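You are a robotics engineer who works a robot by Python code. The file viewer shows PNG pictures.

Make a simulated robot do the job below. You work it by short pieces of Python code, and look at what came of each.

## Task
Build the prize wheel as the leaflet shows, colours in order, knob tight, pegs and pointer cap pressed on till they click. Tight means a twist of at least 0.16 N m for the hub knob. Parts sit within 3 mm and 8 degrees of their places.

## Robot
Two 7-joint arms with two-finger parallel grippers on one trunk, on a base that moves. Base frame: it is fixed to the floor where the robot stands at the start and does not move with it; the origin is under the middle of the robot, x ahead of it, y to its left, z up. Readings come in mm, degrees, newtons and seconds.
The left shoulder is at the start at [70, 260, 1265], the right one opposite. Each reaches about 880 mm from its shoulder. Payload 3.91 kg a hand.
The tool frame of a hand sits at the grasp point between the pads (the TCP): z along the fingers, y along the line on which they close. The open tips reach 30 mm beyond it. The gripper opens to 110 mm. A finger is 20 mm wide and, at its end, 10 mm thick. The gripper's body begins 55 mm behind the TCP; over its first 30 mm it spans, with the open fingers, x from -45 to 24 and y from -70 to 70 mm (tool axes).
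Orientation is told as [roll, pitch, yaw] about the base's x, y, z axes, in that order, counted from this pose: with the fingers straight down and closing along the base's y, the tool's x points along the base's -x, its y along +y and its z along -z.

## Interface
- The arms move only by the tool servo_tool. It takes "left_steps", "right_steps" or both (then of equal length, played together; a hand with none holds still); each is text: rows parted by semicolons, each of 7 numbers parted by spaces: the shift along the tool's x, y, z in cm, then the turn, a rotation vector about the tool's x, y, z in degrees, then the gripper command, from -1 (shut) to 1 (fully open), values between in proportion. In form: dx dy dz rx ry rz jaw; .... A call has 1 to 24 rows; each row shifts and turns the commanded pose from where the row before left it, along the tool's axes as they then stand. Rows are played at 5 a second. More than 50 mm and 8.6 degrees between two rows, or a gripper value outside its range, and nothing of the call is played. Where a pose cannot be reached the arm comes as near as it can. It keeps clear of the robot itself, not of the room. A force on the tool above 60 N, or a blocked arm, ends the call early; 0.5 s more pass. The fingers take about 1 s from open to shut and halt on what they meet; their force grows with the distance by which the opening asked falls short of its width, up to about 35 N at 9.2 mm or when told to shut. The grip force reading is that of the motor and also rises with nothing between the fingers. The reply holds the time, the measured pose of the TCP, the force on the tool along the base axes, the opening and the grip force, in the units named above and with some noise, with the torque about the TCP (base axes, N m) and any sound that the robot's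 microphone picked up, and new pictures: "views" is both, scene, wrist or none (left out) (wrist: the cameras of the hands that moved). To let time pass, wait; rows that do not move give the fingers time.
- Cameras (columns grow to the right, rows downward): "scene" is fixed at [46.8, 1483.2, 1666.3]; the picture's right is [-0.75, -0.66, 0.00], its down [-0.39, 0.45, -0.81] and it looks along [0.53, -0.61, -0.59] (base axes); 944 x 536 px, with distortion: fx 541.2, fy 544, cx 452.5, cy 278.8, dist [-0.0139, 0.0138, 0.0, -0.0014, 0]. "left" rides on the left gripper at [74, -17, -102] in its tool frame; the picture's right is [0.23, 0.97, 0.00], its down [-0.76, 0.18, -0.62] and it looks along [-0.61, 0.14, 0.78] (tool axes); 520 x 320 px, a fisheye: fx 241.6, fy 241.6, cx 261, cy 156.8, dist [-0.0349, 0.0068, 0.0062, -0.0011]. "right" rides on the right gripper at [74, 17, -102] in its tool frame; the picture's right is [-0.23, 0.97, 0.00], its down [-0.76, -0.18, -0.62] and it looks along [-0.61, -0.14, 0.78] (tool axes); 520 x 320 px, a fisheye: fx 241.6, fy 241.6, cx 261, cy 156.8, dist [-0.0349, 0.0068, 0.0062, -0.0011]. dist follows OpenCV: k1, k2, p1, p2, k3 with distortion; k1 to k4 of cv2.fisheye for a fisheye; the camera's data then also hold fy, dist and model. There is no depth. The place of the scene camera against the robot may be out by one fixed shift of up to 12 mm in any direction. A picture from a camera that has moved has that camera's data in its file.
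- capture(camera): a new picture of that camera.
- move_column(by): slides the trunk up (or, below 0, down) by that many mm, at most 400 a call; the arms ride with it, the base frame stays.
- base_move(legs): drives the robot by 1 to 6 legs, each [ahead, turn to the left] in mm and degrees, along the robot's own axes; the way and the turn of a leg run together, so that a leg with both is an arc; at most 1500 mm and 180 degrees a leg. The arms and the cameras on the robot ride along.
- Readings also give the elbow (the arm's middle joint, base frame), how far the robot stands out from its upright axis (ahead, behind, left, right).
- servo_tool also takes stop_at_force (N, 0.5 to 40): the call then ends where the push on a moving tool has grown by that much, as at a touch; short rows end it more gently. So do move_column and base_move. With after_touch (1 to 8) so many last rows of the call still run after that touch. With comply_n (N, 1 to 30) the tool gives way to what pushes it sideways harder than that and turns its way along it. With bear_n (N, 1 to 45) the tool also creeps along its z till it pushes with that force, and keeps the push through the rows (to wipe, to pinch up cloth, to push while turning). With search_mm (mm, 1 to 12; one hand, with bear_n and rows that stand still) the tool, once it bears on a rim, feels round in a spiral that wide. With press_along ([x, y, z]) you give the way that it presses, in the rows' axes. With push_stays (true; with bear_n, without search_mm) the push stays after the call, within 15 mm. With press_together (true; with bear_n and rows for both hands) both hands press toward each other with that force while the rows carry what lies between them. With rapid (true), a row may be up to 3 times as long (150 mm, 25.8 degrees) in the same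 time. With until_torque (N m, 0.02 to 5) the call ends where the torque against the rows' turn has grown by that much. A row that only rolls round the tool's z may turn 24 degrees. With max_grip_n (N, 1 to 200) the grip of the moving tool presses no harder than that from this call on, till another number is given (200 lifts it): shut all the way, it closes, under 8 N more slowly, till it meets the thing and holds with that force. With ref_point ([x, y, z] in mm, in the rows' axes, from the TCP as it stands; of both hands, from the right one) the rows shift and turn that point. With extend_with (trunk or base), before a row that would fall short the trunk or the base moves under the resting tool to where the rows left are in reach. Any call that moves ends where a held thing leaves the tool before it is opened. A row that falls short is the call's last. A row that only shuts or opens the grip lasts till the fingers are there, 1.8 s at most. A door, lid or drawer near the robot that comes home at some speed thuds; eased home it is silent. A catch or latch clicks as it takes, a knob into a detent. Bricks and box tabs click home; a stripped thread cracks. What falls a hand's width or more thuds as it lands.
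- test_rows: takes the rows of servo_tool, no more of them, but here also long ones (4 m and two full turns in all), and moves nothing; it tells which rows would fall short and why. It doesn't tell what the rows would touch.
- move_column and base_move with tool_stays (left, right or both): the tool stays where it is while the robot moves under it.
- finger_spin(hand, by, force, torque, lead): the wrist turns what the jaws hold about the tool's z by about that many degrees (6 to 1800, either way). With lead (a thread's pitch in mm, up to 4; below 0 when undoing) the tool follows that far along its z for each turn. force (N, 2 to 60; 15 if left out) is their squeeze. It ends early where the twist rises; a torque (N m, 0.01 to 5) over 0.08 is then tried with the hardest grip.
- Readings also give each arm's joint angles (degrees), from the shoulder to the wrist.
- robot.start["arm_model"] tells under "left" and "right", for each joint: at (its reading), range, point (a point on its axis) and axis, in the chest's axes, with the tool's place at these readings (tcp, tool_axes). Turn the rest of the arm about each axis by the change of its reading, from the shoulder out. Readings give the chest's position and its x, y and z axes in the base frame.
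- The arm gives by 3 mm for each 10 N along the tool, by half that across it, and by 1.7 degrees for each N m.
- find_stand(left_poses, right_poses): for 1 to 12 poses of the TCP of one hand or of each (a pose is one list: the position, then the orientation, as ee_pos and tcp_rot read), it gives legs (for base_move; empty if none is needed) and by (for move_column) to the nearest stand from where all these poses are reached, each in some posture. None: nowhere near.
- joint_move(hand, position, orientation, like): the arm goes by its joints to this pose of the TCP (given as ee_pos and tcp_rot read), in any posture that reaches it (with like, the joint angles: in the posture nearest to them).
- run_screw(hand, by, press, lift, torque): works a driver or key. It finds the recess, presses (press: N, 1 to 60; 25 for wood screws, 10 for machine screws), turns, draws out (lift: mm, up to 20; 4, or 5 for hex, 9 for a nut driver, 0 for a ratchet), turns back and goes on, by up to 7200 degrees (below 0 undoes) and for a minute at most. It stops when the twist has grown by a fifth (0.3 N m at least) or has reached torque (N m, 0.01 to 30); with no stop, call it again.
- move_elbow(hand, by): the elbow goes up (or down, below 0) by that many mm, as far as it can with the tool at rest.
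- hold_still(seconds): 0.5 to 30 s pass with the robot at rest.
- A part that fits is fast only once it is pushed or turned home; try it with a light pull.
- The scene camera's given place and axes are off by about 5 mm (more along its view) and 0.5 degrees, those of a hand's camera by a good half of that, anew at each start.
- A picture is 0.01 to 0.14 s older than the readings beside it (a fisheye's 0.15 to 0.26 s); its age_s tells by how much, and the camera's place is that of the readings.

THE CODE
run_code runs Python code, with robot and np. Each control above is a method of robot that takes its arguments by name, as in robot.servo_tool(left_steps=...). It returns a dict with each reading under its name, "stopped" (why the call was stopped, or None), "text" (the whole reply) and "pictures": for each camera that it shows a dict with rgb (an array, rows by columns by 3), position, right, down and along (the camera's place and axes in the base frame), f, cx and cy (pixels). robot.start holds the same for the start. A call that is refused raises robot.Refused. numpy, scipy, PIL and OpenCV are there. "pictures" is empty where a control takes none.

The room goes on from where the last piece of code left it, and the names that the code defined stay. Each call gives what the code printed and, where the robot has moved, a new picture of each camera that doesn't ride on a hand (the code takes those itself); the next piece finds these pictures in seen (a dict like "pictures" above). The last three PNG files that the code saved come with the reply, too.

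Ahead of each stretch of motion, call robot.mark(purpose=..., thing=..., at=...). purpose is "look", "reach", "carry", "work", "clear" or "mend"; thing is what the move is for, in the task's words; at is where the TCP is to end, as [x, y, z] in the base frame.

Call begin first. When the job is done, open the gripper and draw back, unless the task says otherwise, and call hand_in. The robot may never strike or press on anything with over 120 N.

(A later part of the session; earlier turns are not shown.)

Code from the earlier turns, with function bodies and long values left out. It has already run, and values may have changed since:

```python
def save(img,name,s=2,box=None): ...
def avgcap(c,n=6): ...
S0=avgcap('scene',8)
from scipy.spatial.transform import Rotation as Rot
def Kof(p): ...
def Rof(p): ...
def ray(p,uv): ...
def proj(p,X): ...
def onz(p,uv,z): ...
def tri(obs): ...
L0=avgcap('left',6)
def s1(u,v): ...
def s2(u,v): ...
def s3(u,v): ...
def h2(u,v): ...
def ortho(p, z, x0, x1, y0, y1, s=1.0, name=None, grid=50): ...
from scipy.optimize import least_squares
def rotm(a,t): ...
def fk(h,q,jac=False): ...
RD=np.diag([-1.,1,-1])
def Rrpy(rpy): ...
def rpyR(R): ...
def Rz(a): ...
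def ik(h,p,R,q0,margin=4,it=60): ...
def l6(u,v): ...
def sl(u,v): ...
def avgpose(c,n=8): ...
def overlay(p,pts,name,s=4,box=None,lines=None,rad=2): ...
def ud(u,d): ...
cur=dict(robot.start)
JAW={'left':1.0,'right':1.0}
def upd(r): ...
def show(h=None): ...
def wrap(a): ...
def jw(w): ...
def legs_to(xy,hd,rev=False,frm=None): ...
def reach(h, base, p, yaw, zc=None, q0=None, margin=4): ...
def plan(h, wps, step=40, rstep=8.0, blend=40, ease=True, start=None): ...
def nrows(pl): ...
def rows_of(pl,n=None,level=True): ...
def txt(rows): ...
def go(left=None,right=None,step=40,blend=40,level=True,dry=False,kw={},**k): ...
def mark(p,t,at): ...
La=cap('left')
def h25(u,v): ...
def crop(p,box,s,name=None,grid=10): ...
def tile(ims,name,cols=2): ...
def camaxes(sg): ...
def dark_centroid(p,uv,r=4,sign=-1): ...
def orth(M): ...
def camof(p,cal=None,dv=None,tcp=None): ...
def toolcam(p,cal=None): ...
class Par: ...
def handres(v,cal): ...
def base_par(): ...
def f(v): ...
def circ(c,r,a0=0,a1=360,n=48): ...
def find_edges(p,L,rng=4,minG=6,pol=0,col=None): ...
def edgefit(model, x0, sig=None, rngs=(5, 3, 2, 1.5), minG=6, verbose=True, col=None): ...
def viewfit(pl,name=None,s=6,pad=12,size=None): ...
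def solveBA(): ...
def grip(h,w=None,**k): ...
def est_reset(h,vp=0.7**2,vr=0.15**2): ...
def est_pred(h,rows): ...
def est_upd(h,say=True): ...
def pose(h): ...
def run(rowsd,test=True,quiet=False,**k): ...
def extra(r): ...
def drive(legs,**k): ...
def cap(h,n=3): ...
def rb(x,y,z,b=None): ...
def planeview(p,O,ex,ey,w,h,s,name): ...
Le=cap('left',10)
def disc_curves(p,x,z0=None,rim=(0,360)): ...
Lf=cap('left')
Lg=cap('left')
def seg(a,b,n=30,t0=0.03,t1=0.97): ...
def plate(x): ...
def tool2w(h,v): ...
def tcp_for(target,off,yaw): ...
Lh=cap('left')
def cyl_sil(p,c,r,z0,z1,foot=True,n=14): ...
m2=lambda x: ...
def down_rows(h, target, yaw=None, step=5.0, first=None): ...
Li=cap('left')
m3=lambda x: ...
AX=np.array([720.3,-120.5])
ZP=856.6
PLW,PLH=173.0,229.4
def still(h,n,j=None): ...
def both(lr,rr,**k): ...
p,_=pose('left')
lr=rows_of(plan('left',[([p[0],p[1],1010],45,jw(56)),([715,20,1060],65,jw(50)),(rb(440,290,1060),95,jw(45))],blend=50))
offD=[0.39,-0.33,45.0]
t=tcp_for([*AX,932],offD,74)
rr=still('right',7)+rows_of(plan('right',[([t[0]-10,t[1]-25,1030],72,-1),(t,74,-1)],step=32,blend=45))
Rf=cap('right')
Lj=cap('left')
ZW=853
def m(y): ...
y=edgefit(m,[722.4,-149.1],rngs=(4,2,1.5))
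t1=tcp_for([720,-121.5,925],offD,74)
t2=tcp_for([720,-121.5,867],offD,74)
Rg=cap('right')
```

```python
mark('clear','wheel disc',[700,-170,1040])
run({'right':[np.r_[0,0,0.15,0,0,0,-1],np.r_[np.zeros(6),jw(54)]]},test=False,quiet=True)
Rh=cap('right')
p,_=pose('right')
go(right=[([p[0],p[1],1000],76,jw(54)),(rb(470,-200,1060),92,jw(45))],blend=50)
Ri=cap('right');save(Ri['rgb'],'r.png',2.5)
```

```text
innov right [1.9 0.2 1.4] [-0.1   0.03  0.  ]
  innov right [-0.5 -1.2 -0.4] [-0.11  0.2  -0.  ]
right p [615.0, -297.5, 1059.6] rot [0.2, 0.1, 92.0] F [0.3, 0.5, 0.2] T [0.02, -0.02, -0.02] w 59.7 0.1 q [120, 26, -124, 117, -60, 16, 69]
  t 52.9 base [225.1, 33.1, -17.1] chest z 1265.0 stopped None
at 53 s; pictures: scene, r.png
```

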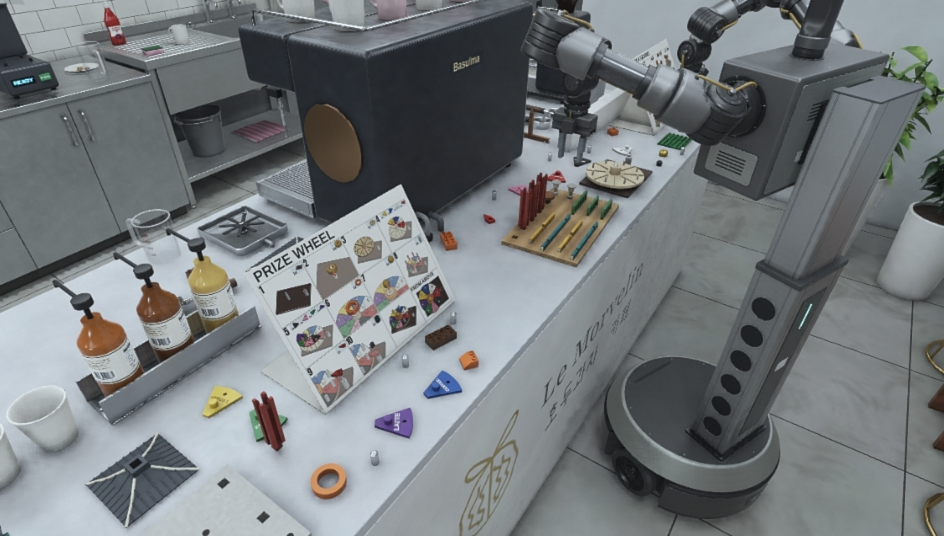

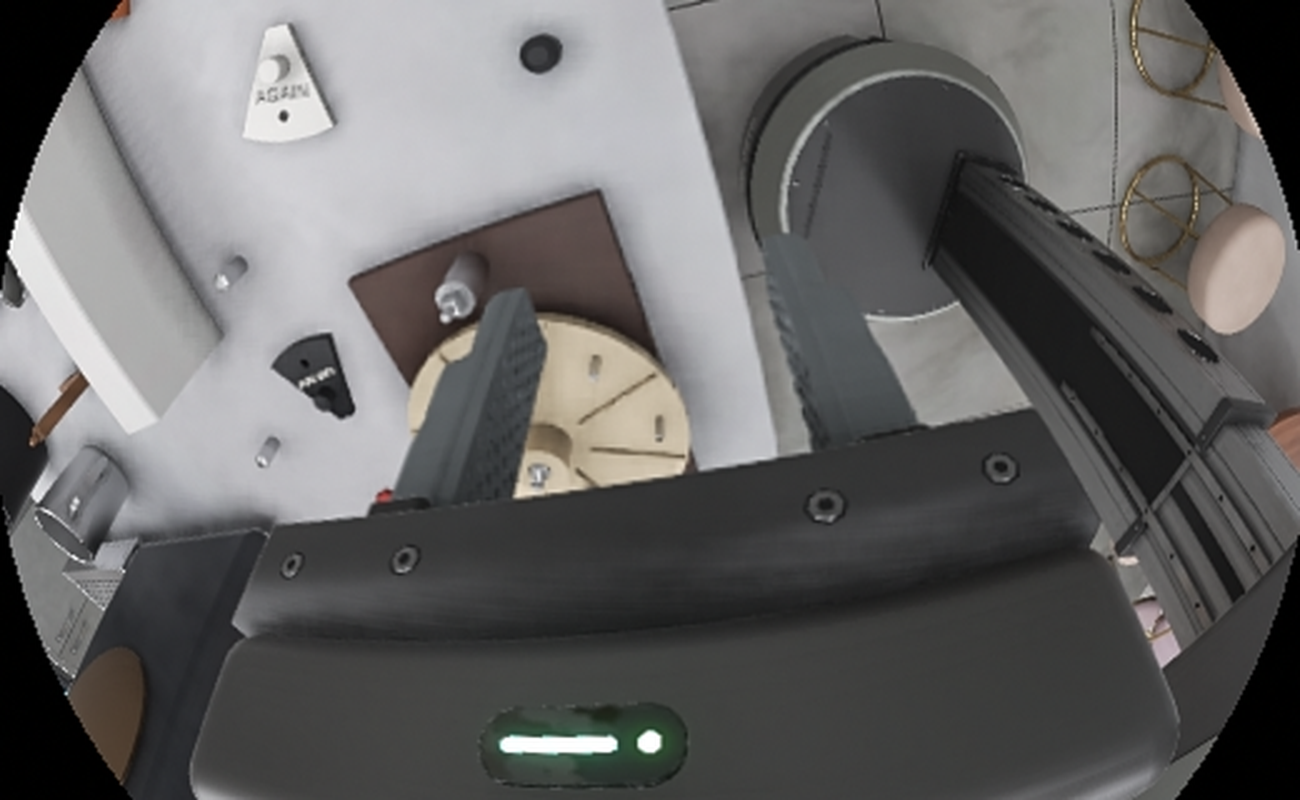

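```python
WG=dict(Ro=95.,ri=21.,g=1.2,T=6.,rk=44.,a=8.,hk=12.,rh=3.)
def wedge_pts(W=None):
    W=W or WG;s,c=np.sin(np.radians(22.5)),np.cos(np.radians(22.5))
    yi=(W['ri']*s-W['g'])/c;ao=22.5-np.degrees(np.arcsin(W['g']/W['Ro']))
    return yi,ao
def wedge_curves(p,kx,ky,ang,zb,W=None,up=1,parts='all'):
    # knob axis at (kx,ky), outward direction ang, underside at zb; outline as the camera sees it
    W=W or WG;yi,ao=wedge_pts(W);R=Rz(ang);O=np.array([kx,ky,0])-R@[W['rk'],0,0];zt=zb+up*W['T']
    def T(P,z): P=np.array(P,float);P=np.c_[P[:,0],P[:,1],np.zeros(len(P))]@R.T+O;P[:,2]=z;return P
    cam=R.T@(p['position']-O);out=[]
    A=np.array([W['Ro']*np.cos(np.radians(ao)),W['Ro']*np.sin(np.radians(ao)),0]);I=np.array([W['ri'],yi,0]);F=np.array([1,-1,1])
    s,c=np.sin(np.radians(22.5)),np.cos(np.radians(22.5))
    for L,nrm in((seg(I,A,24,.06,.94),(-s,c,0)),(seg(I*F,A*F,24,.06,.94),(-s,-c,0)),(circ([0,0,0],W['Ro'],-ao+2,ao-2,24),(1,0,0)),(seg(I,I*F,6,.2,.8),(-1,0,0))):
        facing=(cam-L[len(L)//2])@np.array(nrm)>0
        out.append((p,T(L,zb if facing else zt)))
    if parts=='all':
        out.append((p,T(circ([78,0,0],W['rh'],0,360,16),zt)))
        v=cam[:2]-[W['rk'],0];a=np.degrees(np.arctan2(v[1],v[0]))
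        out.append((p,T(circ([W['rk'],0,0],W['a'],a-75,a+75,14),zt)))
        out.append((p,T(circ([W['rk'],0,0],W['a'],a-70,a+70,14),zt+up*W['hk'])))
    return out
print(onz(Rg,h25(226,355),865),onz(Rg,h25(184,295),852))
ks=list(WG)
def m(x):
    W=dict(zip(ks,x[4:12]));out=[]
    for i,c in enumerate((Lg,Lh,Li,Rf,Rg)): out+=wedge_curves(c,x[0]+x[12+2*i],x[1]+x[13+2*i],x[2],x[3],W)
    return out
x=edgefit(m,[886,-169,-84,846,*WG.values(),*np.zeros(10)],sig=[20,20,20,.7,5,5,2,3,5,3,5,2]+[1]*10,rngs=(5,4,3,2,1.5,1.5))
print(dict(zip(ks,x[4:12].round(2))));viewfit(m(x),'a.png',size=480)
```

```text
[[ 880.64 -171.92  865.  ]] [[ 891.66 -203.07  852.  ]]
fit [ 884.79 -172.71  -80.4   846.     93.99   22.21    1.9     6.33   47.23    7.59   12.41    3.4     0.19    0.54   -0.12   -0.15   -0.3     0.14
   -0.32   -1.85    0.92    0.  ] n 583 med|res| 0.13 px
{'Ro': np.float64(93.99), 'ri': np.float64(22.21), 'g': np.float64(1.9), 'T': np.float64(6.33), 'rk': np.float64(47.23), 'a': np.float64(7.59), 'hk': np.float64(12.41), 'rh': np.float64(3.4)}
at 53 s; pictures: a.png
```

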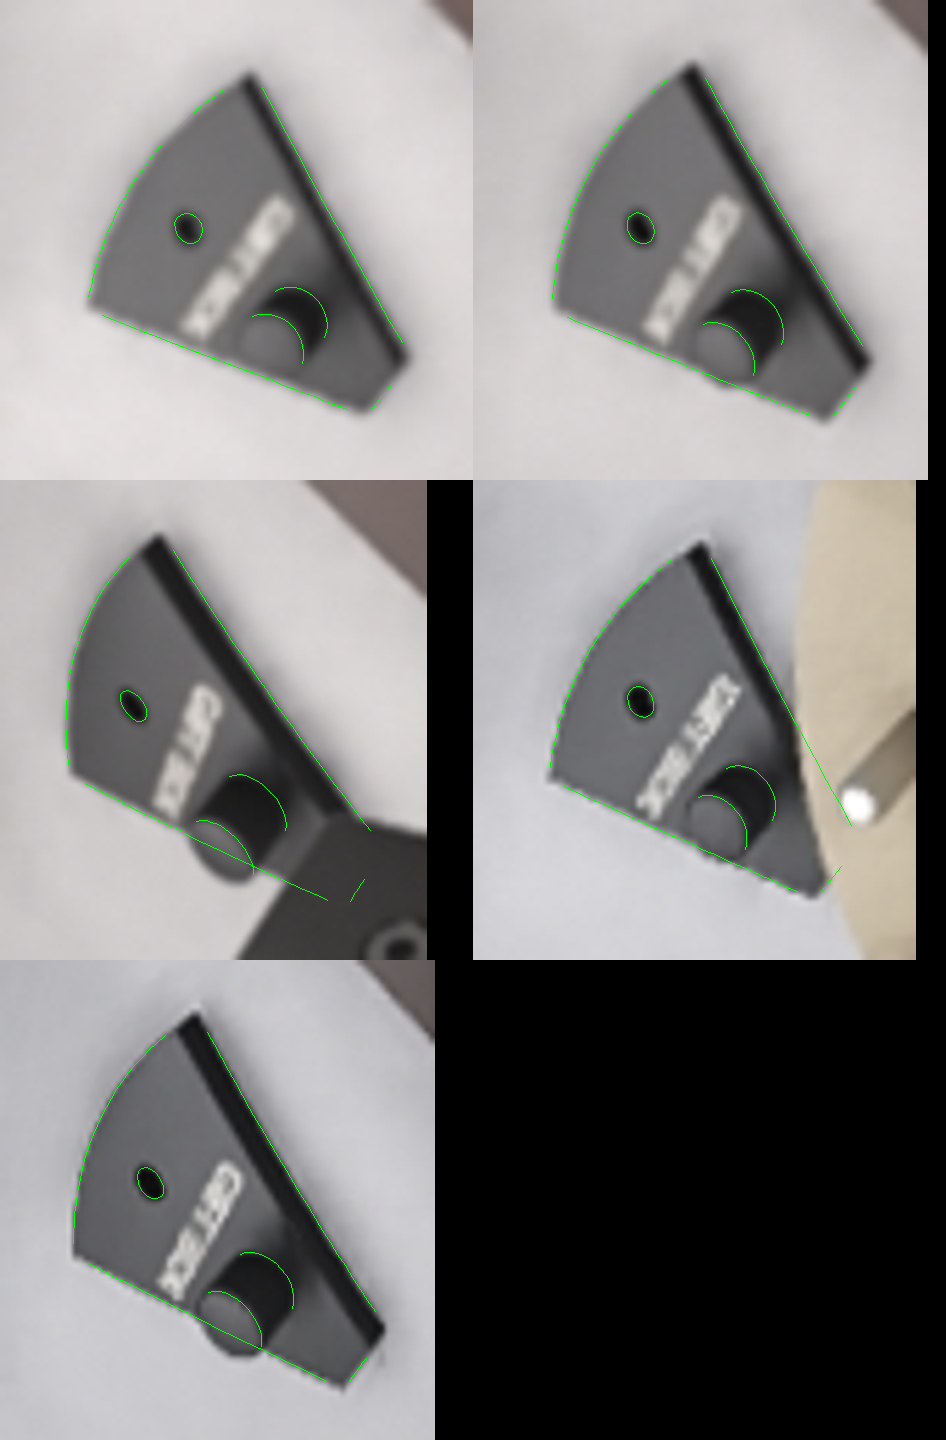

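```python
WG.update(Ro=94.,ri=22.2,g=1.85,T=6.2,rk=47.2,a=7.55,hk=12.2,rh=3.3);ZT=845.8;ZW=ZT+6.2
cLa=camof(La)
LM=[([555,693.3,859.8],s3(545,808)),([715,571.6,879.8],s3(434,522)),([625.9,-44,856.6],s1(742,580)),([645.9,-272.5,856.6],s1(862,457)),([798.5,-29,856.6],s1(498,515)),([818.5,-257.5,856.6],s1(634,397)),
 (onz(Le,dark_centroid(Le,h25(665,168),4),ZW)[0],s2(1073,328)),(onz(cLa,h25(1047,314),ZW)[0],s2(898,485))]
def scn(x):
    q=dict(S0);q['position']=S0['position']+x[:3];A=orth(Rof(S0))@Rot.from_rotvec(np.radians(x[3:])).as_matrix().T;q['right'],q['down'],q['along']=A;return q
r=least_squares(lambda x:np.r_[np.concatenate([(proj(scn(x),X)[0]-uv)/0.6 for X,uv in LM]),x[:3]/7,x[3:]/.4],np.zeros(6));print(r.x,r.fun[:-6].round(1));SC=scn(r.x)
PART={}
for nm,k,h in(('yellow',s2(134,410),s2(180,376)),('blue',s2(1022,341),s2(1073,328)),('purple',s2(832,474),s2(898,485))):
    kk=onz(SC,k,ZW+12)[0];hh=onz(SC,h,ZW)[0];a=np.degrees(np.arctan2(*(hh-kk)[1::-1]))
    x=edgefit(lambda x:wedge_curves(SC,*x,ZT),[kk[0],kk[1],a],rngs=(3,2,1.5));PART[nm]=x
PART['green']=edgefit(lambda x:wedge_curves(SC,*x,ZT,parts='o'),[753,1222,178],rngs=(3,2,1.5))
viewfit(sum([wedge_curves(SC,*PART[k],ZT) for k in PART],[]),'a.png',size=1200)
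for nm,c,k,h in(('white',Ri,h25(272,69),h25(284,116)),('red',Lf,(64.2,62.7),(80.4,61.2)),('pink',Lf,(148.5,122),(138.5,125.6))):
    kk=onz(c,k,ZW+12)[0];hh=onz(c,h,ZW)[0];a=np.degrees(np.arctan2(*(hh-kk)[1::-1]))
    PART[nm]=edgefit(lambda x:wedge_curves(c,*x,ZT),[kk[0],kk[1],a],rngs=(3,2,1.5))
PART['black']=np.array([884.8,-172.7,-80.4]);print(PART)
for B in([*ud(1020,-330),-20],[*ud(1080,-330),-25],[*ud(960,-330),-12]):
    print(B,reach('left',B,[*PART['yellow'][:2],884],108),reach('left',B,[*PART['yellow'][:2],1000],108),reach('right',B,[*PART['blue'][:2],884],85))
```

```text
[-4.82 -6.87 -2.28  0.03  0.08  0.01] [-0.3  0.5 -0.1  0.2  0.3  1.7  1.8  0.2 -1.8 -1.1 -0.9 -0.6  0.4 -1.3  0.4  0.5]
fit [ 841.53 1254.94  -70.83] n 122 med|res| 0.11 px
fit [ 549.89  943.96 -102.24] n 122 med|res| 0.12 px
fit [ 561.78 1062.14 -137.01] n 122 med|res| 0.13 px
fit [ 751.86 1213.85  178.04] n 46 med|res| 0.13 px
fit [ 809.24 -397.03   73.68] n 120 med|res| 0.17 px
fit [886.98 -41.39 112.62] n 121 med|res| 0.11 px
fit [903.72 142.98 -29.54] n 119 med|res| 0.11 px
{'yellow': array([ 841.53, 1254.94,  -70.83]), 'blue': array([ 549.89,  943.96, -102.24]), 'purple': array([ 561.78, 1062.14, -137.01]), 'green': array([ 751.86, 1213.85,  178.04]), 'white': array([ 809.24, -397.03,   73.68]), 'red': array([886.98, -41.39, 112.62]), 'pink': array([903.72, 142.98, -29.54]), 'black': array([ 884.8, -172.7,  -80.4])}
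[np.float64(133.71187245035247), np.float64(1036.5833951814109), -20] (True, 553, [590.0, 447.0, -381.0], 'j7=-115', [88, 40, -116, 64, -64, 10, -243]) (True, 553, [590.0, 447.0, -265.0], 'j7=-112', [103, 42, -119, 72, -74, 16, -241]) (True, 473, [423.0, 55.0, -381.0], 'j7=86', [89, -11, -114, 90, -66, -1, 191])
[np.float64(128.22177533054833), np.float64(1096.3316908358906), -25] (True, 542, [579.0, 445.0, -381.0], 'j7=-108', [89, 42, -116, 68, -65, 9, -242]) (True, 542, [579.0, 445.0, -265.0], 'j7=-105', [104, 44, -119, 76, -74, 14, -239]) (True, 482, [447.0, 40.0, -381.0], 'j7=76', [89, -9, -115, 88, -65, 0, 187])
[np.float64(139.20196957015662), np.float64(976.835099526931), -12] (True, 581, [629.0, 418.0, -381.0], 'j7=-125', [88, 31, -118, 52, -65, 16, -245]) (True, 581, [629.0, 418.0, -265.0], 'j7=-123', [101, 34, -120, 60, -74, 20, -243]) (True, 461, [409.0, 53.0, -381.0], 'j7=96', [89, -11, -114, 93, -66, -2, 194])
at 53 s; pictures: a.png
```

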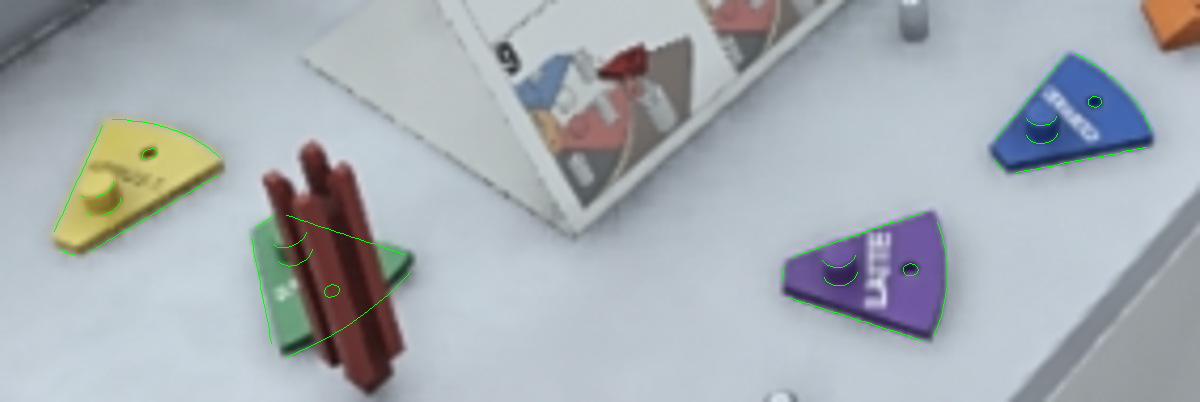

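```python
cL0=camof(L0)
print(tri([(cL0,h2(961,208)),(cLa,h25(1097,213))]))
ortho(cL0,0,-600,900,200,2600,0.5,'a.png',100)
print(onz(Ri,h25(1160,205),0),onz(Ri,h25(1172,45),0))
```

```text
(array([ 358.  , 1823.83,   39.14]), [1.3000354608246625, 1.3000354608246654])
[[-651.34  180.53    0.  ]] [[-629.48 -254.51    0.  ]]
at 53 s; pictures: a.png
```

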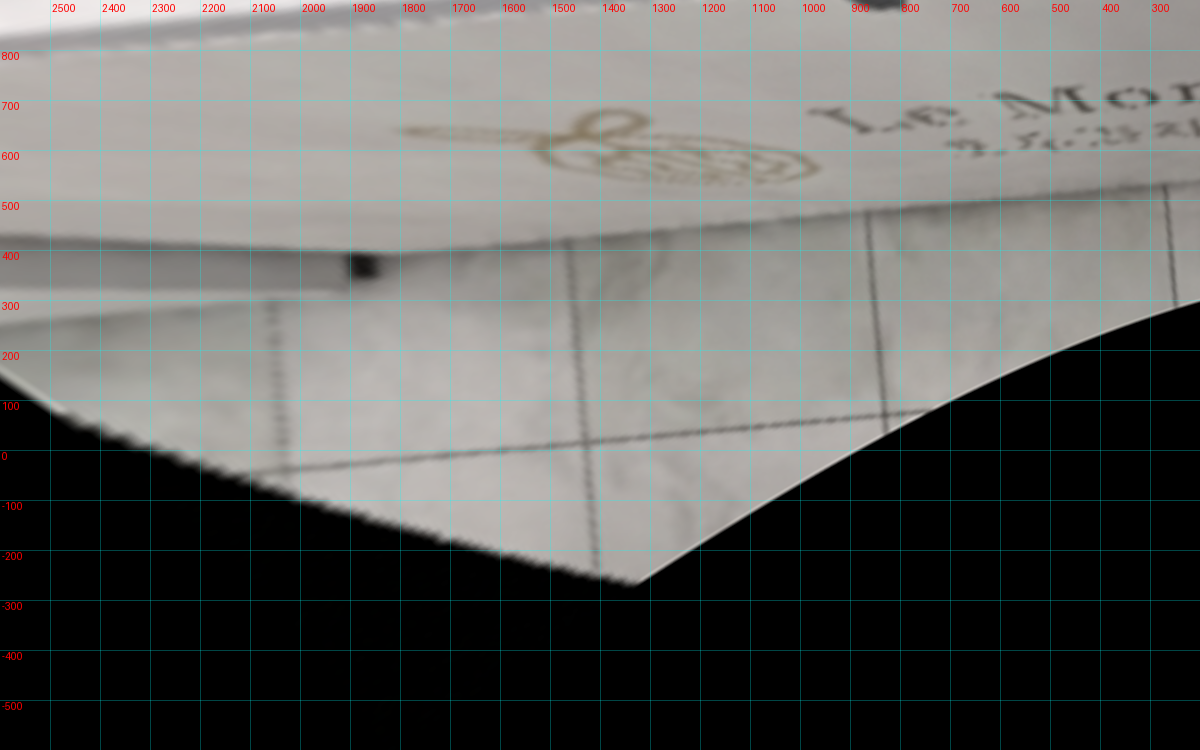

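```python
B=[*ud(1030,-335),-21]
mark('reach','yellow wedge and blue wedge',[841.5,1255,884])
L=legs_to(B[:2],B[2],rev=True);print(L)
drive(L)
Lk=cap('left');Rk=cap('right');save(Lk['rgb'],'l.png',2.5);save(Rk['rgb'],'r.png',2.5)
```

```text
[[0, np.float64(-67.4)], [-1018, 0], [0, np.float64(63.5)]]
  innov left [ 5.2 -0.7 -0.6] [-0.02 -0.12 -0.42]
  innov right [ 2.5 -0.7  0.7] [0.14 0.02 0.1 ]
left p [641.2, 1167.9, 1060.6] rot [-0.2, 0.1, 91.0] F [0.4, -0.6, 0.6] T [0.01, 0.02, 0.0] w 45.0 0.1 q [118, 42, -117, 125, -72, 12, -79]
right p [496.6, 697.7, 1060.5] rot [0.1, -0.1, 88.6] F [-0.8, -0.3, -0.5] T [0.01, 0.0, -0.02] w 45.0 0.0 q [120, 26, -124, 117, -60, 15, 68]
  t 64.2 base [124.8, 1051.6, -20.6] chest z 1264.7 stopped None
at 64 s; pictures: scene, l.png, r.png
```

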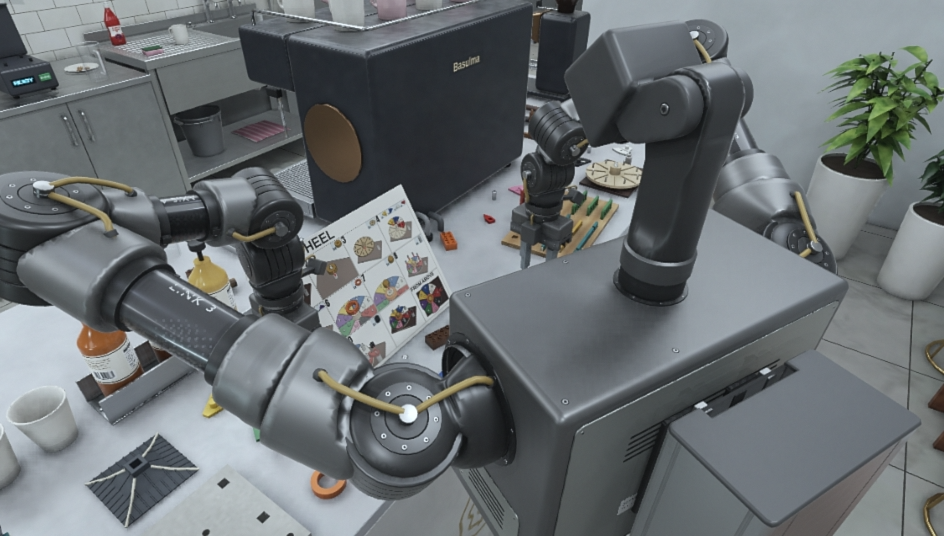

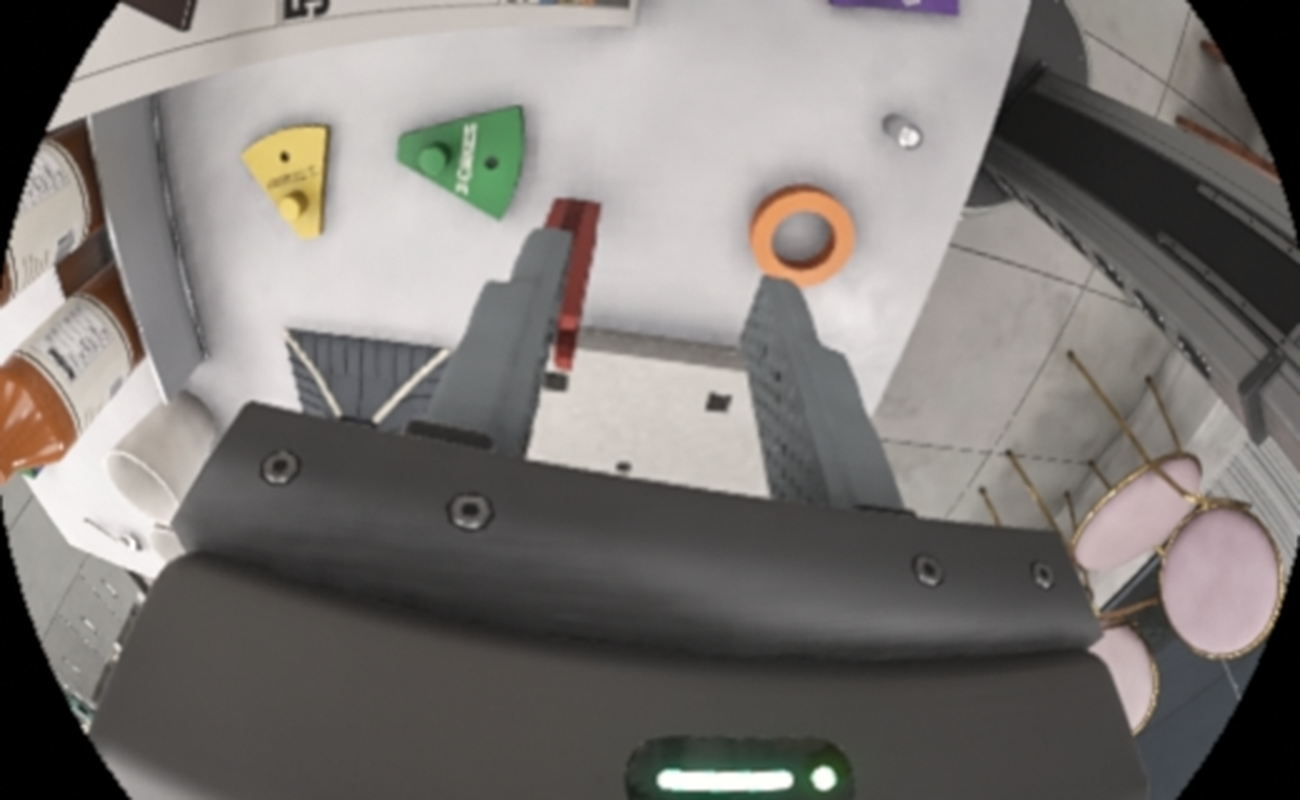

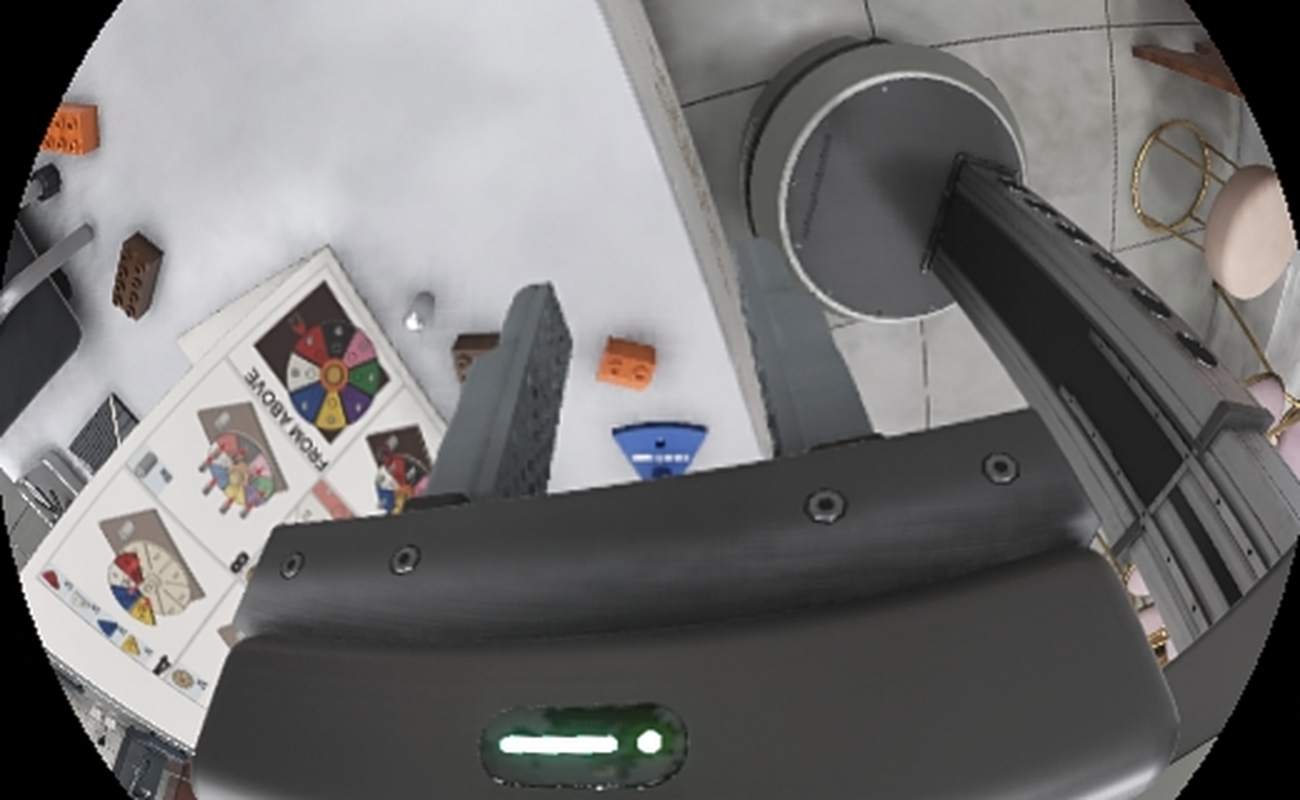

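```python
def fitw(c,x0,zb=None,rngs=(5,3,2,1.5),parts='all'):
    return edgefit(lambda x:wedge_curves(c,*x,ZT if zb is None else zb,parts=parts),x0,rngs=rngs)
y=fitw(Lk,PART['yellow']);g=fitw(Lk,PART['green'])
print('blue hole',onz(Rk,dark_centroid(Rk,h25(660,443),3),ZW),PART['blue'][:2]+30.8*np.array([np.cos(np.radians(-102.2)),np.sin(np.radians(-102.2))]))
print('leaflet left edge',tri([(Lk,h25(634,22)),(SC,sl(482,1212))]),'TL',tri([(SC,sl(76,512)),(cL0,l6(622,868))]))
PART['yellow']=y;PART['green']=g
mark('reach','yellow wedge and blue wedge',[y[0],y[1],884])
b=PART['blue']
go(left=[([690,1265,1062],100,jw(36)),([830,1275,1045],y[2]+180,jw(30)),([y[0],y[1],955],y[2]+180,jw(30))],
   right=[([545,915,1020],b[2]+180,jw(32)),([b[0],b[1],955],b[2]+180,jw(30))],blend=45)
Ll=cap('left');Rl=cap('right')
y=fitw(Ll,y);b=fitw(Rl,b)
viewfit(wedge_curves(Ll,*y,ZT)+wedge_curves(Rl,*b,ZT),'a.png',size=650,pad=25)
```

```text
fit [ 841.91 1250.92  -70.58] n 121 med|res| 0.22 px
fit [ 751.82 1208.91  180.18] n 122 med|res| 0.14 px
blue hole [[546.44 915.33 852.  ]] [543.38 913.85]
leaflet left edge (array([ 666.3 , 1121.03,  850.42]), [2.142580724485698, 2.1425807244856516]) TL (array([ 813.95, 1137.66, 1114.95]), [0.43762678837683033, 0.43762678837673263])
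  innov left [ 0.7 -0.2  0.9] [-0.19 -0.07 -0.22]
  innov right [-1.9  0.7  0.4] [-0.04 -0.2   0.44]
left p [842.6, 1250.7, 955.9] rot [0.0, 0.2, 109.2] F [-0.2, -0.6, -0.2] T [-0.02, 0.0, -0.01] w 30.0 0.0 q [101, 39, -126, 70, -65, 18, -108]
right p [548.0, 944.7, 955.4] rot [-0.2, 0.0, 78.2] F [-0.1, 0.4, 0.3] T [-0.02, 0.01, -0.03] w 30.7 0.0 q [104, -11, -118, 97, -58, 10, 98]
  t 66.7 base [124.8, 1051.6, -20.6] chest z 1266.1 stopped None
fit [ 839.78 1252.7   -70.82] n 121 med|res| 0.22 px
fit [ 551.11  943.55 -102.54] n 118 med|res| 0.21 px
at 67 s; pictures: scene, a.png
```

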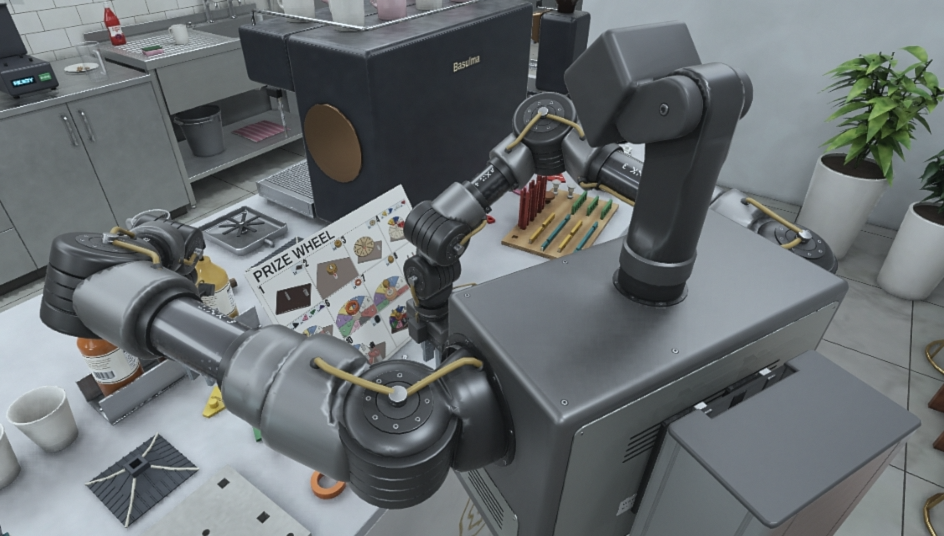

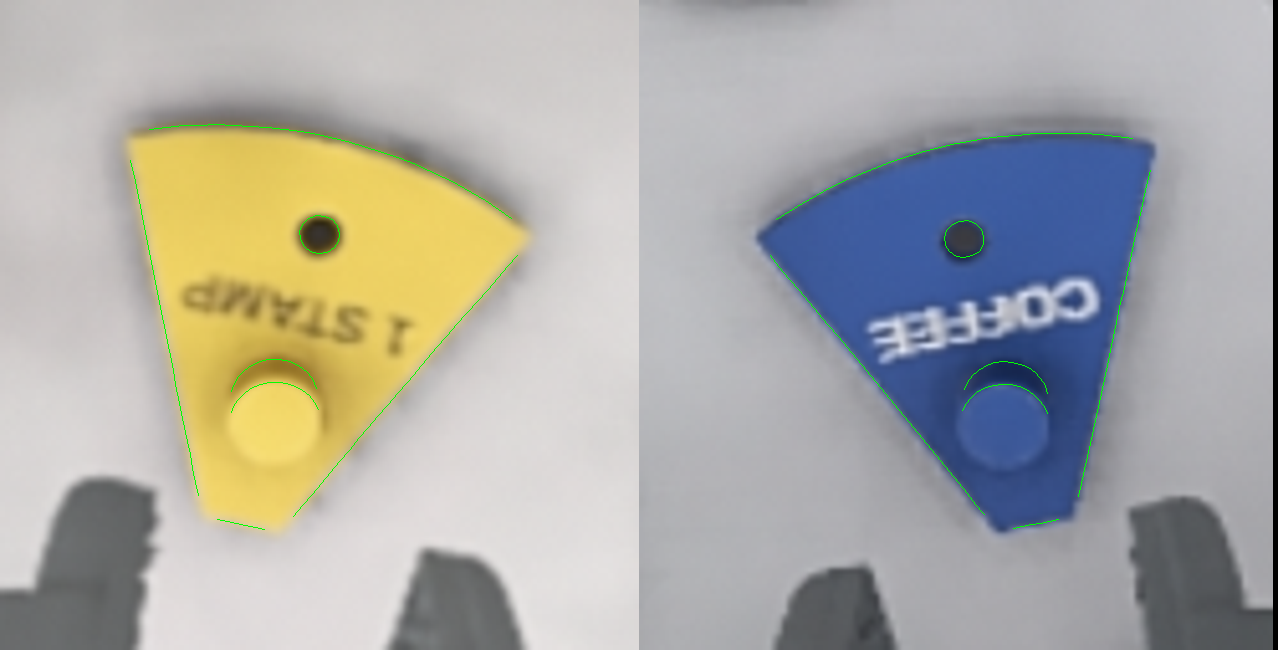

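```python
print(edgefit(lambda x:wedge_curves(Ll,*x),[*y,ZT],rngs=(2,1.5),verbose=False),edgefit(lambda x:wedge_curves(Rl,*x),[*b,ZT],rngs=(2,1.5),verbose=False))
def pick_rows(h,x,y,z,yaw,w,step=26):
    return rows_of(plan(h,[([x,y,z],yaw,jw(w))],step=step))+still(h,1,jw(w))
lr=pick_rows('left',y[0],y[1],884.7,y[2]+180,26);rr=pick_rows('right',b[0],b[1],884.7,b[2]+180,26)
mark('reach','yellow wedge and blue wedge',[y[0],y[1],884.7])
both(lr+still('left',1,-1),rr+still('right',1,-1))
Lm=cap('left');Rm=cap('right');tile([crop(Lm,(150,0,380,200),3,grid=0),crop(Rm,(150,0,380,200),3,grid=0)],'a.png')
```

```text
[ 839.25 1253.39  -70.7   843.46] [ 550.95  943.28 -102.58  847.05]
  > left_mean force: [0.27, 0.2, 4.25]
  > right_mean force: [1.01, -0.69, 10.97]
  innov left [ 0.  -1.3  2.5] [-0.   -0.    0.02]
  innov right [0.6 1.3 1.8] [ 0.05 -0.22  0.14]
left p [839.8, 1251.4, 887.2] rot [0.0, 0.0, 109.2] F [-0.1, -0.6, 4.7] T [-0.03, 0.06, 0.03] w 14.2 34.8 q [91, 38, -122, 64, -62, 14, -110]
right p [551.7, 944.9, 886.5] rot [-0.2, -0.1, 77.6] F [1.2, 1.4, 10.9] T [-0.1, 0.07, 0.02] w 14.4 35.3 q [95, -13, -122, 91, -56, 5, 95]
  t 68.7 base [124.8, 1051.6, -20.6] chest z 1261.7 stopped None
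at 69 s; pictures: scene, a.png
```

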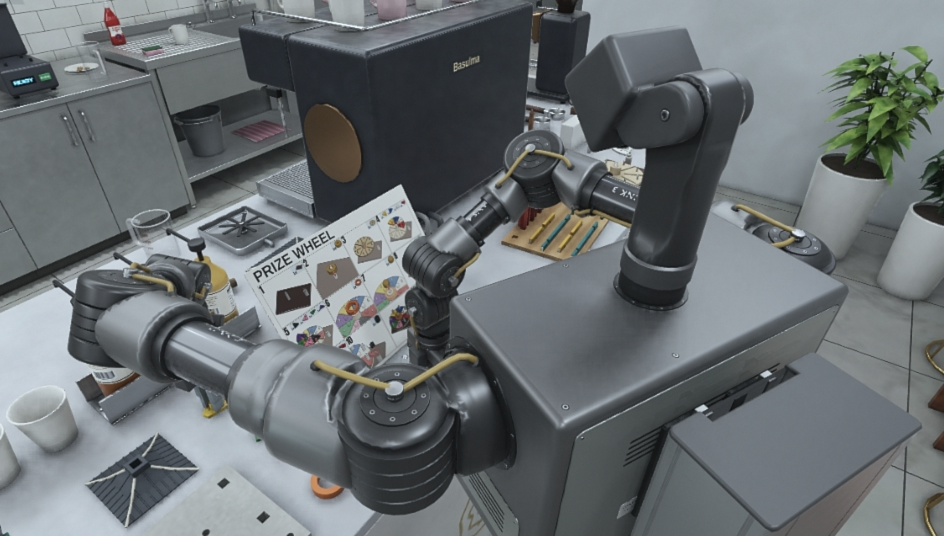

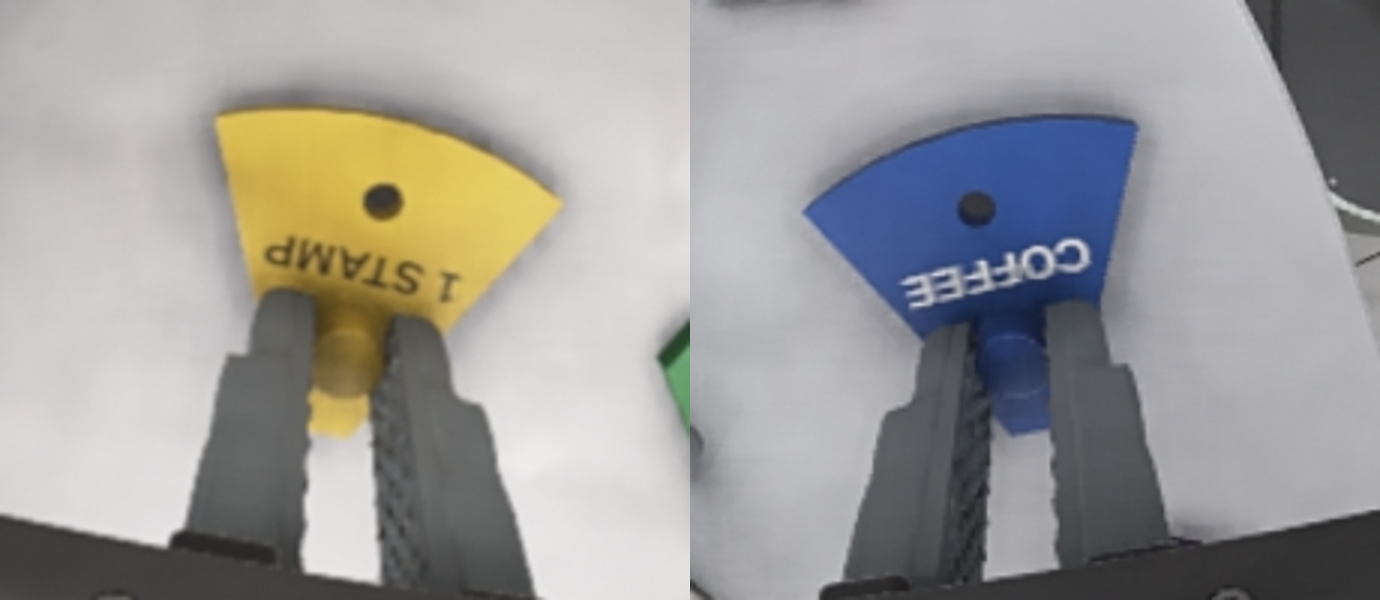

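```python
def flatcam(p):
    # camera in a frame with the TCP at the origin, z up, x toward the camera's side
    return camof(p,tcp=(np.zeros(3),np.diag([1.,-1,-1])))
def held_curves(c,x,W=None):
    W=W or WG;yi,ao=wedge_pts(W)
    Rm=Rot.from_euler('xyz',[x[4],x[5],x[2]],degrees=True).as_matrix();O=np.array([x[0],x[1],x[3]])
    A=np.array([W['Ro']*np.cos(np.radians(ao)),W['Ro']*np.sin(np.radians(ao)),0]);I=np.array([W['ri'],yi,0]);F=np.array([1,-1,1])
    T=lambda P:(np.array(P)-[W['rk'],0,0])@Rm.T+O
    return [(c,T(seg(I,A,20,.5,.95))),(c,T(seg(I*F,A*F,20,.5,.95))),(c,T(circ([0,0,-W['T']],W['Ro'],-ao+2,ao-2,24))),(c,T(circ([78,0,0],W['rh'],0,360,20))),(c,T(seg(I,I*F,5,.3,.7)))]
def held_fit(p,x0=(0,0,0,-32,0,0),sig=(5,.4,10,5,.3,.3),rngs=(6,4,2,1.5),name=None):
    c=flatcam(p);x=edgefit(lambda x:held_curves(c,x),x0,sig=sig,rngs=rngs);return x,held_curves(c,x)
xl,cl=held_fit(Lm);xr,cr=held_fit(Rm)
def padlines(p,w):
    c=flatcam(p);return [(c,np.array([[9.7,sg*(w/2+.6),-15],[9.7,sg*(w/2+.6),-30],[9.7,sg*(w/2+10),-30]])) for sg in(1,-1)]
ims=viewfit(cl+[(cl[0][0],L) for _,L in padlines(Lm,14.2)],size=650)+viewfit(cr+[(cr[0][0],L) for _,L in padlines(Rm,14.4)],size=650)
tile(ims,'a.png')
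```

```text
fit [ -1.65  -0.81   0.23 -35.2   -0.    -0.02] n 89 med|res| 0.12 px
fit [  1.42   0.39   1.02 -33.66   0.04  -0.09] n 88 med|res| 0.13 px
at 69 s; pictures: a.png
```

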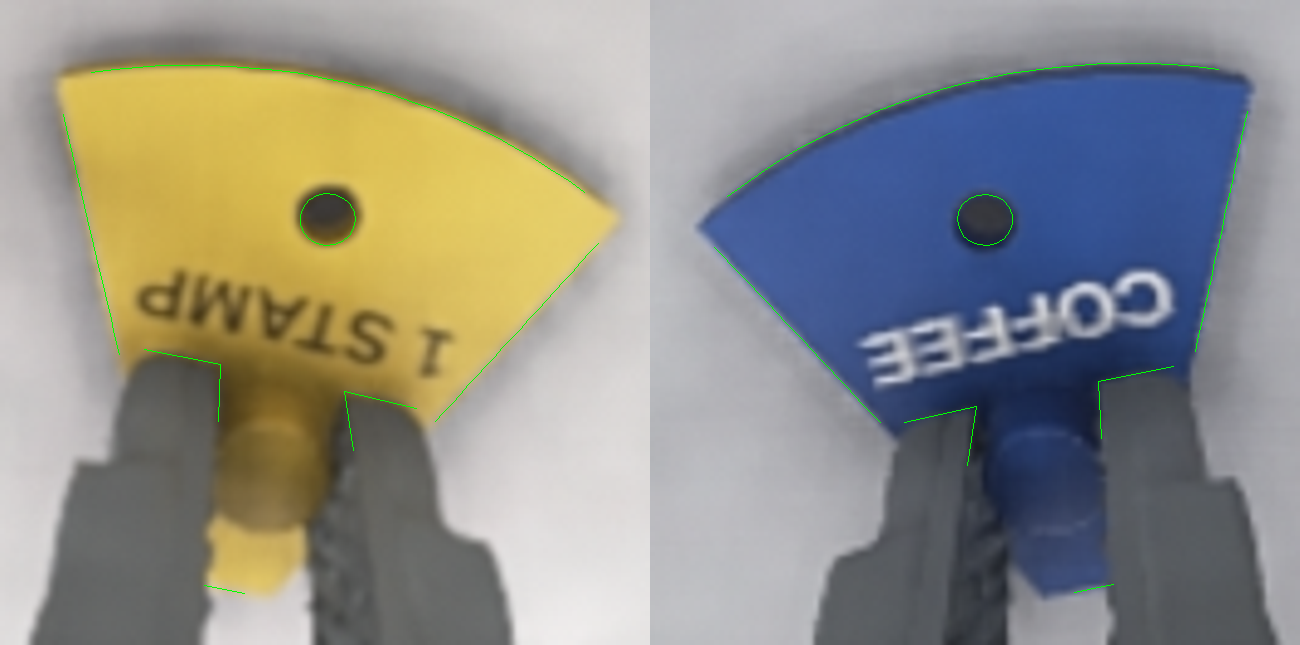

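```python
hd=cur['robot x, y, heading'][2]
pl_,_=pose('left');pr_,_=pose('right')
mark('carry','yellow wedge and blue wedge',rb(450,290,1060))
go(left=[([pl_[0],pl_[1]+8,1050],110,-1),([720,1272,1062],125,-1),(rb(450,290,1060),hd+190,-1)],
   right=[([pr_[0],pr_[1],960],80,-1),(rb(450,-180,1060),hd+170,-1)],blend=55)
Ln=cap('left');Rn=cap('right')
xl,cl=held_fit(Ln,xl);xr,cr=held_fit(Rn,xr);viewfit(cl+cr,'a.png',size=650)
for dz in(-385,-330,-280,-230):
    for r in(580,600,615,630):
        q,ok=ik('right',np.array([70+r,-260,dz]),RD,[90,20,-110,40,-60,20,130],margin=1,it=150);print(dz,r,ok,q.round(),end=' | ')
    print()
```

```text
innov left [ 1.4  1.4 -3.9] [ 0.02  0.1  -0.  ]
  (estimate reset) left
  innov right [-0.3  1.8 -0.8] [ 0.05  0.67 -0.1 ]
left p [649.5, 1166.1, 1056.1] rot [0.0, -0.1, 169.4] F [-0.3, 1.3, 0.0] T [0.0, 0.02, -0.03] w 14.2 35.1 q [118, 42, -119, 123, -71, 12, -2]
right p [482.4, 726.6, 1059.2] rot [0.3, -0.6, 149.3] F [0.5, 0.2, 0.4] T [0.01, -0.03, 0.0] w 14.4 35.3 q [123, 22, -127, 121, -55, 15, 14]
  t 71.8 base [124.8, 1051.6, -20.6] chest z 1265.8 stopped None
fit [ -0.63  -0.47  -0.17 -34.09  -0.04   0.4 ] n 88 med|res| 0.05 px
fit [  1.     0.82   0.57 -34.33   0.05  -0.01] n 89 med|res| 0.23 px
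-385 580 True [  86.   16. -115.   51.  -67.   13.  128.] | -385 600 True [  86.   11. -120.   39.  -66.   20.  124.] | -385 615 True [  84.    5. -128.   26.  -65.   31.  121.] | -385 630 True [  82.   -0. -146.   18.  -56.   48.  128.] | 
-330 580 True [  92.   18. -113.   56.  -72.   14.  130.] | -330 600 True [  91.   14. -118.   46.  -71.   20.  126.] | -330 615 True [  91.    9. -122.   36.  -70.   26.  122.] | -330 630 True [  88.    2. -136.   22.  -67.   41.  120.] | 
-280 580 True [  96.   19. -112.   59.  -76.   15.  130.] | -280 600 True [  96.   14. -116.   49.  -75.   21.  126.] | -280 615 True [  96.   10. -121.   39.  -74.   27.  122.] | -280 630 True [  94.    3. -132.   26.  -72.   39.  118.] | 
-230 580 True [ 101.   19. -111.   59.  -80.   18.  130.] | -230 600 True [ 101.   14. -116.   49.  -79.   23.  125.] | -230 615 True [ 100.   10. -122.   40.  -78.   29.  120.] | -230 630 True [  99.    3. -134.   27.  -76.   43.  116.] |
at 72 s; pictures: scene, a.png
```

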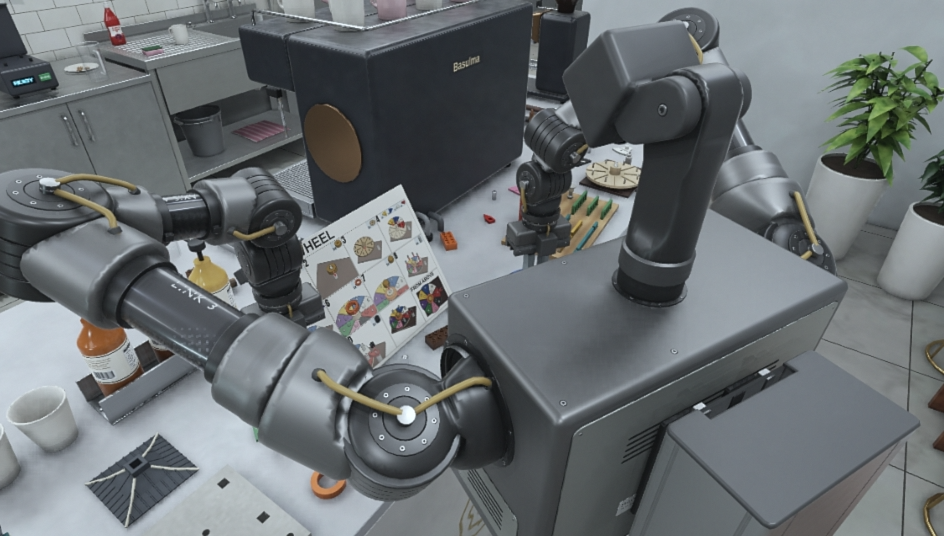

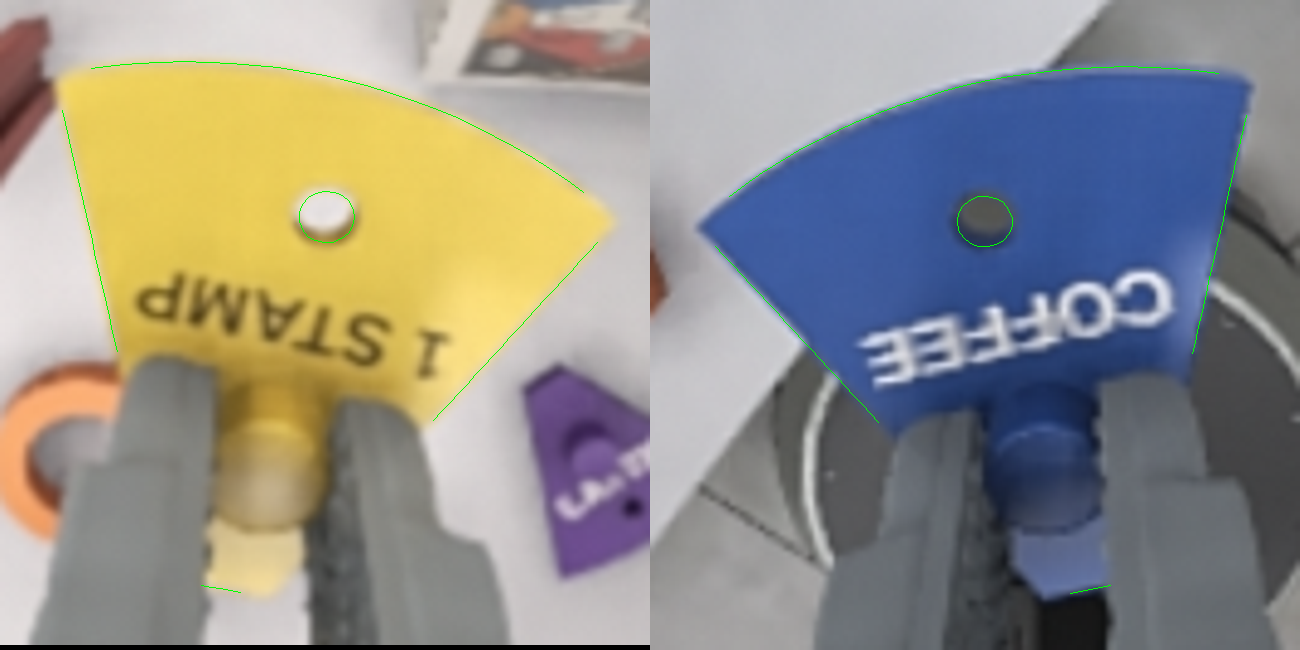

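```python
print('pots',onz(SC,(822,250),0),onz(SC,(905,290),0),'wall',onz(SC,(720,187),0),onz(SC,(780,203),0))
def legs_arc(xy,hd,arc,rev=False):
    # turn, straight, then a last leg that is an arc of length 'arc' (signed, along the robot's own ahead)
    x,y,h0=cur['robot x, y, heading'];mid=np.array(xy,float)
    for _ in range(8):
        v=mid-[x,y];a=np.degrees(np.arctan2(v[1],v[0]))+(180 if rev else 0);tn=wrap(hd-a);th=np.radians(tn)
        ch=arc*(2*np.sin(th/2)/th if abs(th)>1e-6 else 1);mid=np.array(xy)-ch*np.array([np.cos(np.radians(a+tn/2)),np.sin(np.radians(a+tn/2))])
    Ld=np.linalg.norm(mid-[x,y])*(-1 if rev else 1)
    return [[0,round(wrap(a-h0),1)],[round(Ld),0],[arc,round(tn,1)]]
B=[*ud(-170,-313),3];L=legs_arc(B[:2],B[2],36);print(B,L)
mark('carry','yellow wedge and blue wedge',[750.6,-84.3,919])
drive(L)
Lo=cap('left');Ro_=cap('right');save(Lo['rgb'],'l.png',2.5);save(Ro_['rgb'],'r.png',2.5)
```

```text
pots [[  133.53 -1792.97     0.  ]] [[ -271.78 -1661.1      0.  ]] wall [[  839.84 -2194.87    -0.  ]] [[  468.65 -2223.73     0.  ]]
[np.float64(259.5274824285705), np.float64(-146.86894111515892), 3] [[0, np.float64(-64.1)], [1182, 0], [36, np.float64(87.7)]]
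  innov left [-2.9 -1.4  1.6] [ 0.2   0.04 -0.  ]
  innov right [-0.1 -0.4 -1.1] [0.14 0.14 0.04]
left p [678.9, 132.2, 1057.7] rot [-0.2, -0.1, -168.9] F [0.8, 0.0, -0.1] T [0.01, 0.0, 0.02] w 14.2 35.0 q [118, 42, -119, 123, -71, 12, -2]
right p [689.4, -337.8, 1058.5] rot [0.0, -0.4, 171.1] F [0.3, -0.8, 0.6] T [-0.02, 0.02, -0.02] w 14.4 35.6 q [123, 22, -127, 122, -55, 15, 14]
  t 84.8 base [236.6, -166.8, 1.1] chest z 1265.5 stopped None
at 85 s; pictures: scene, l.png, r.png
```

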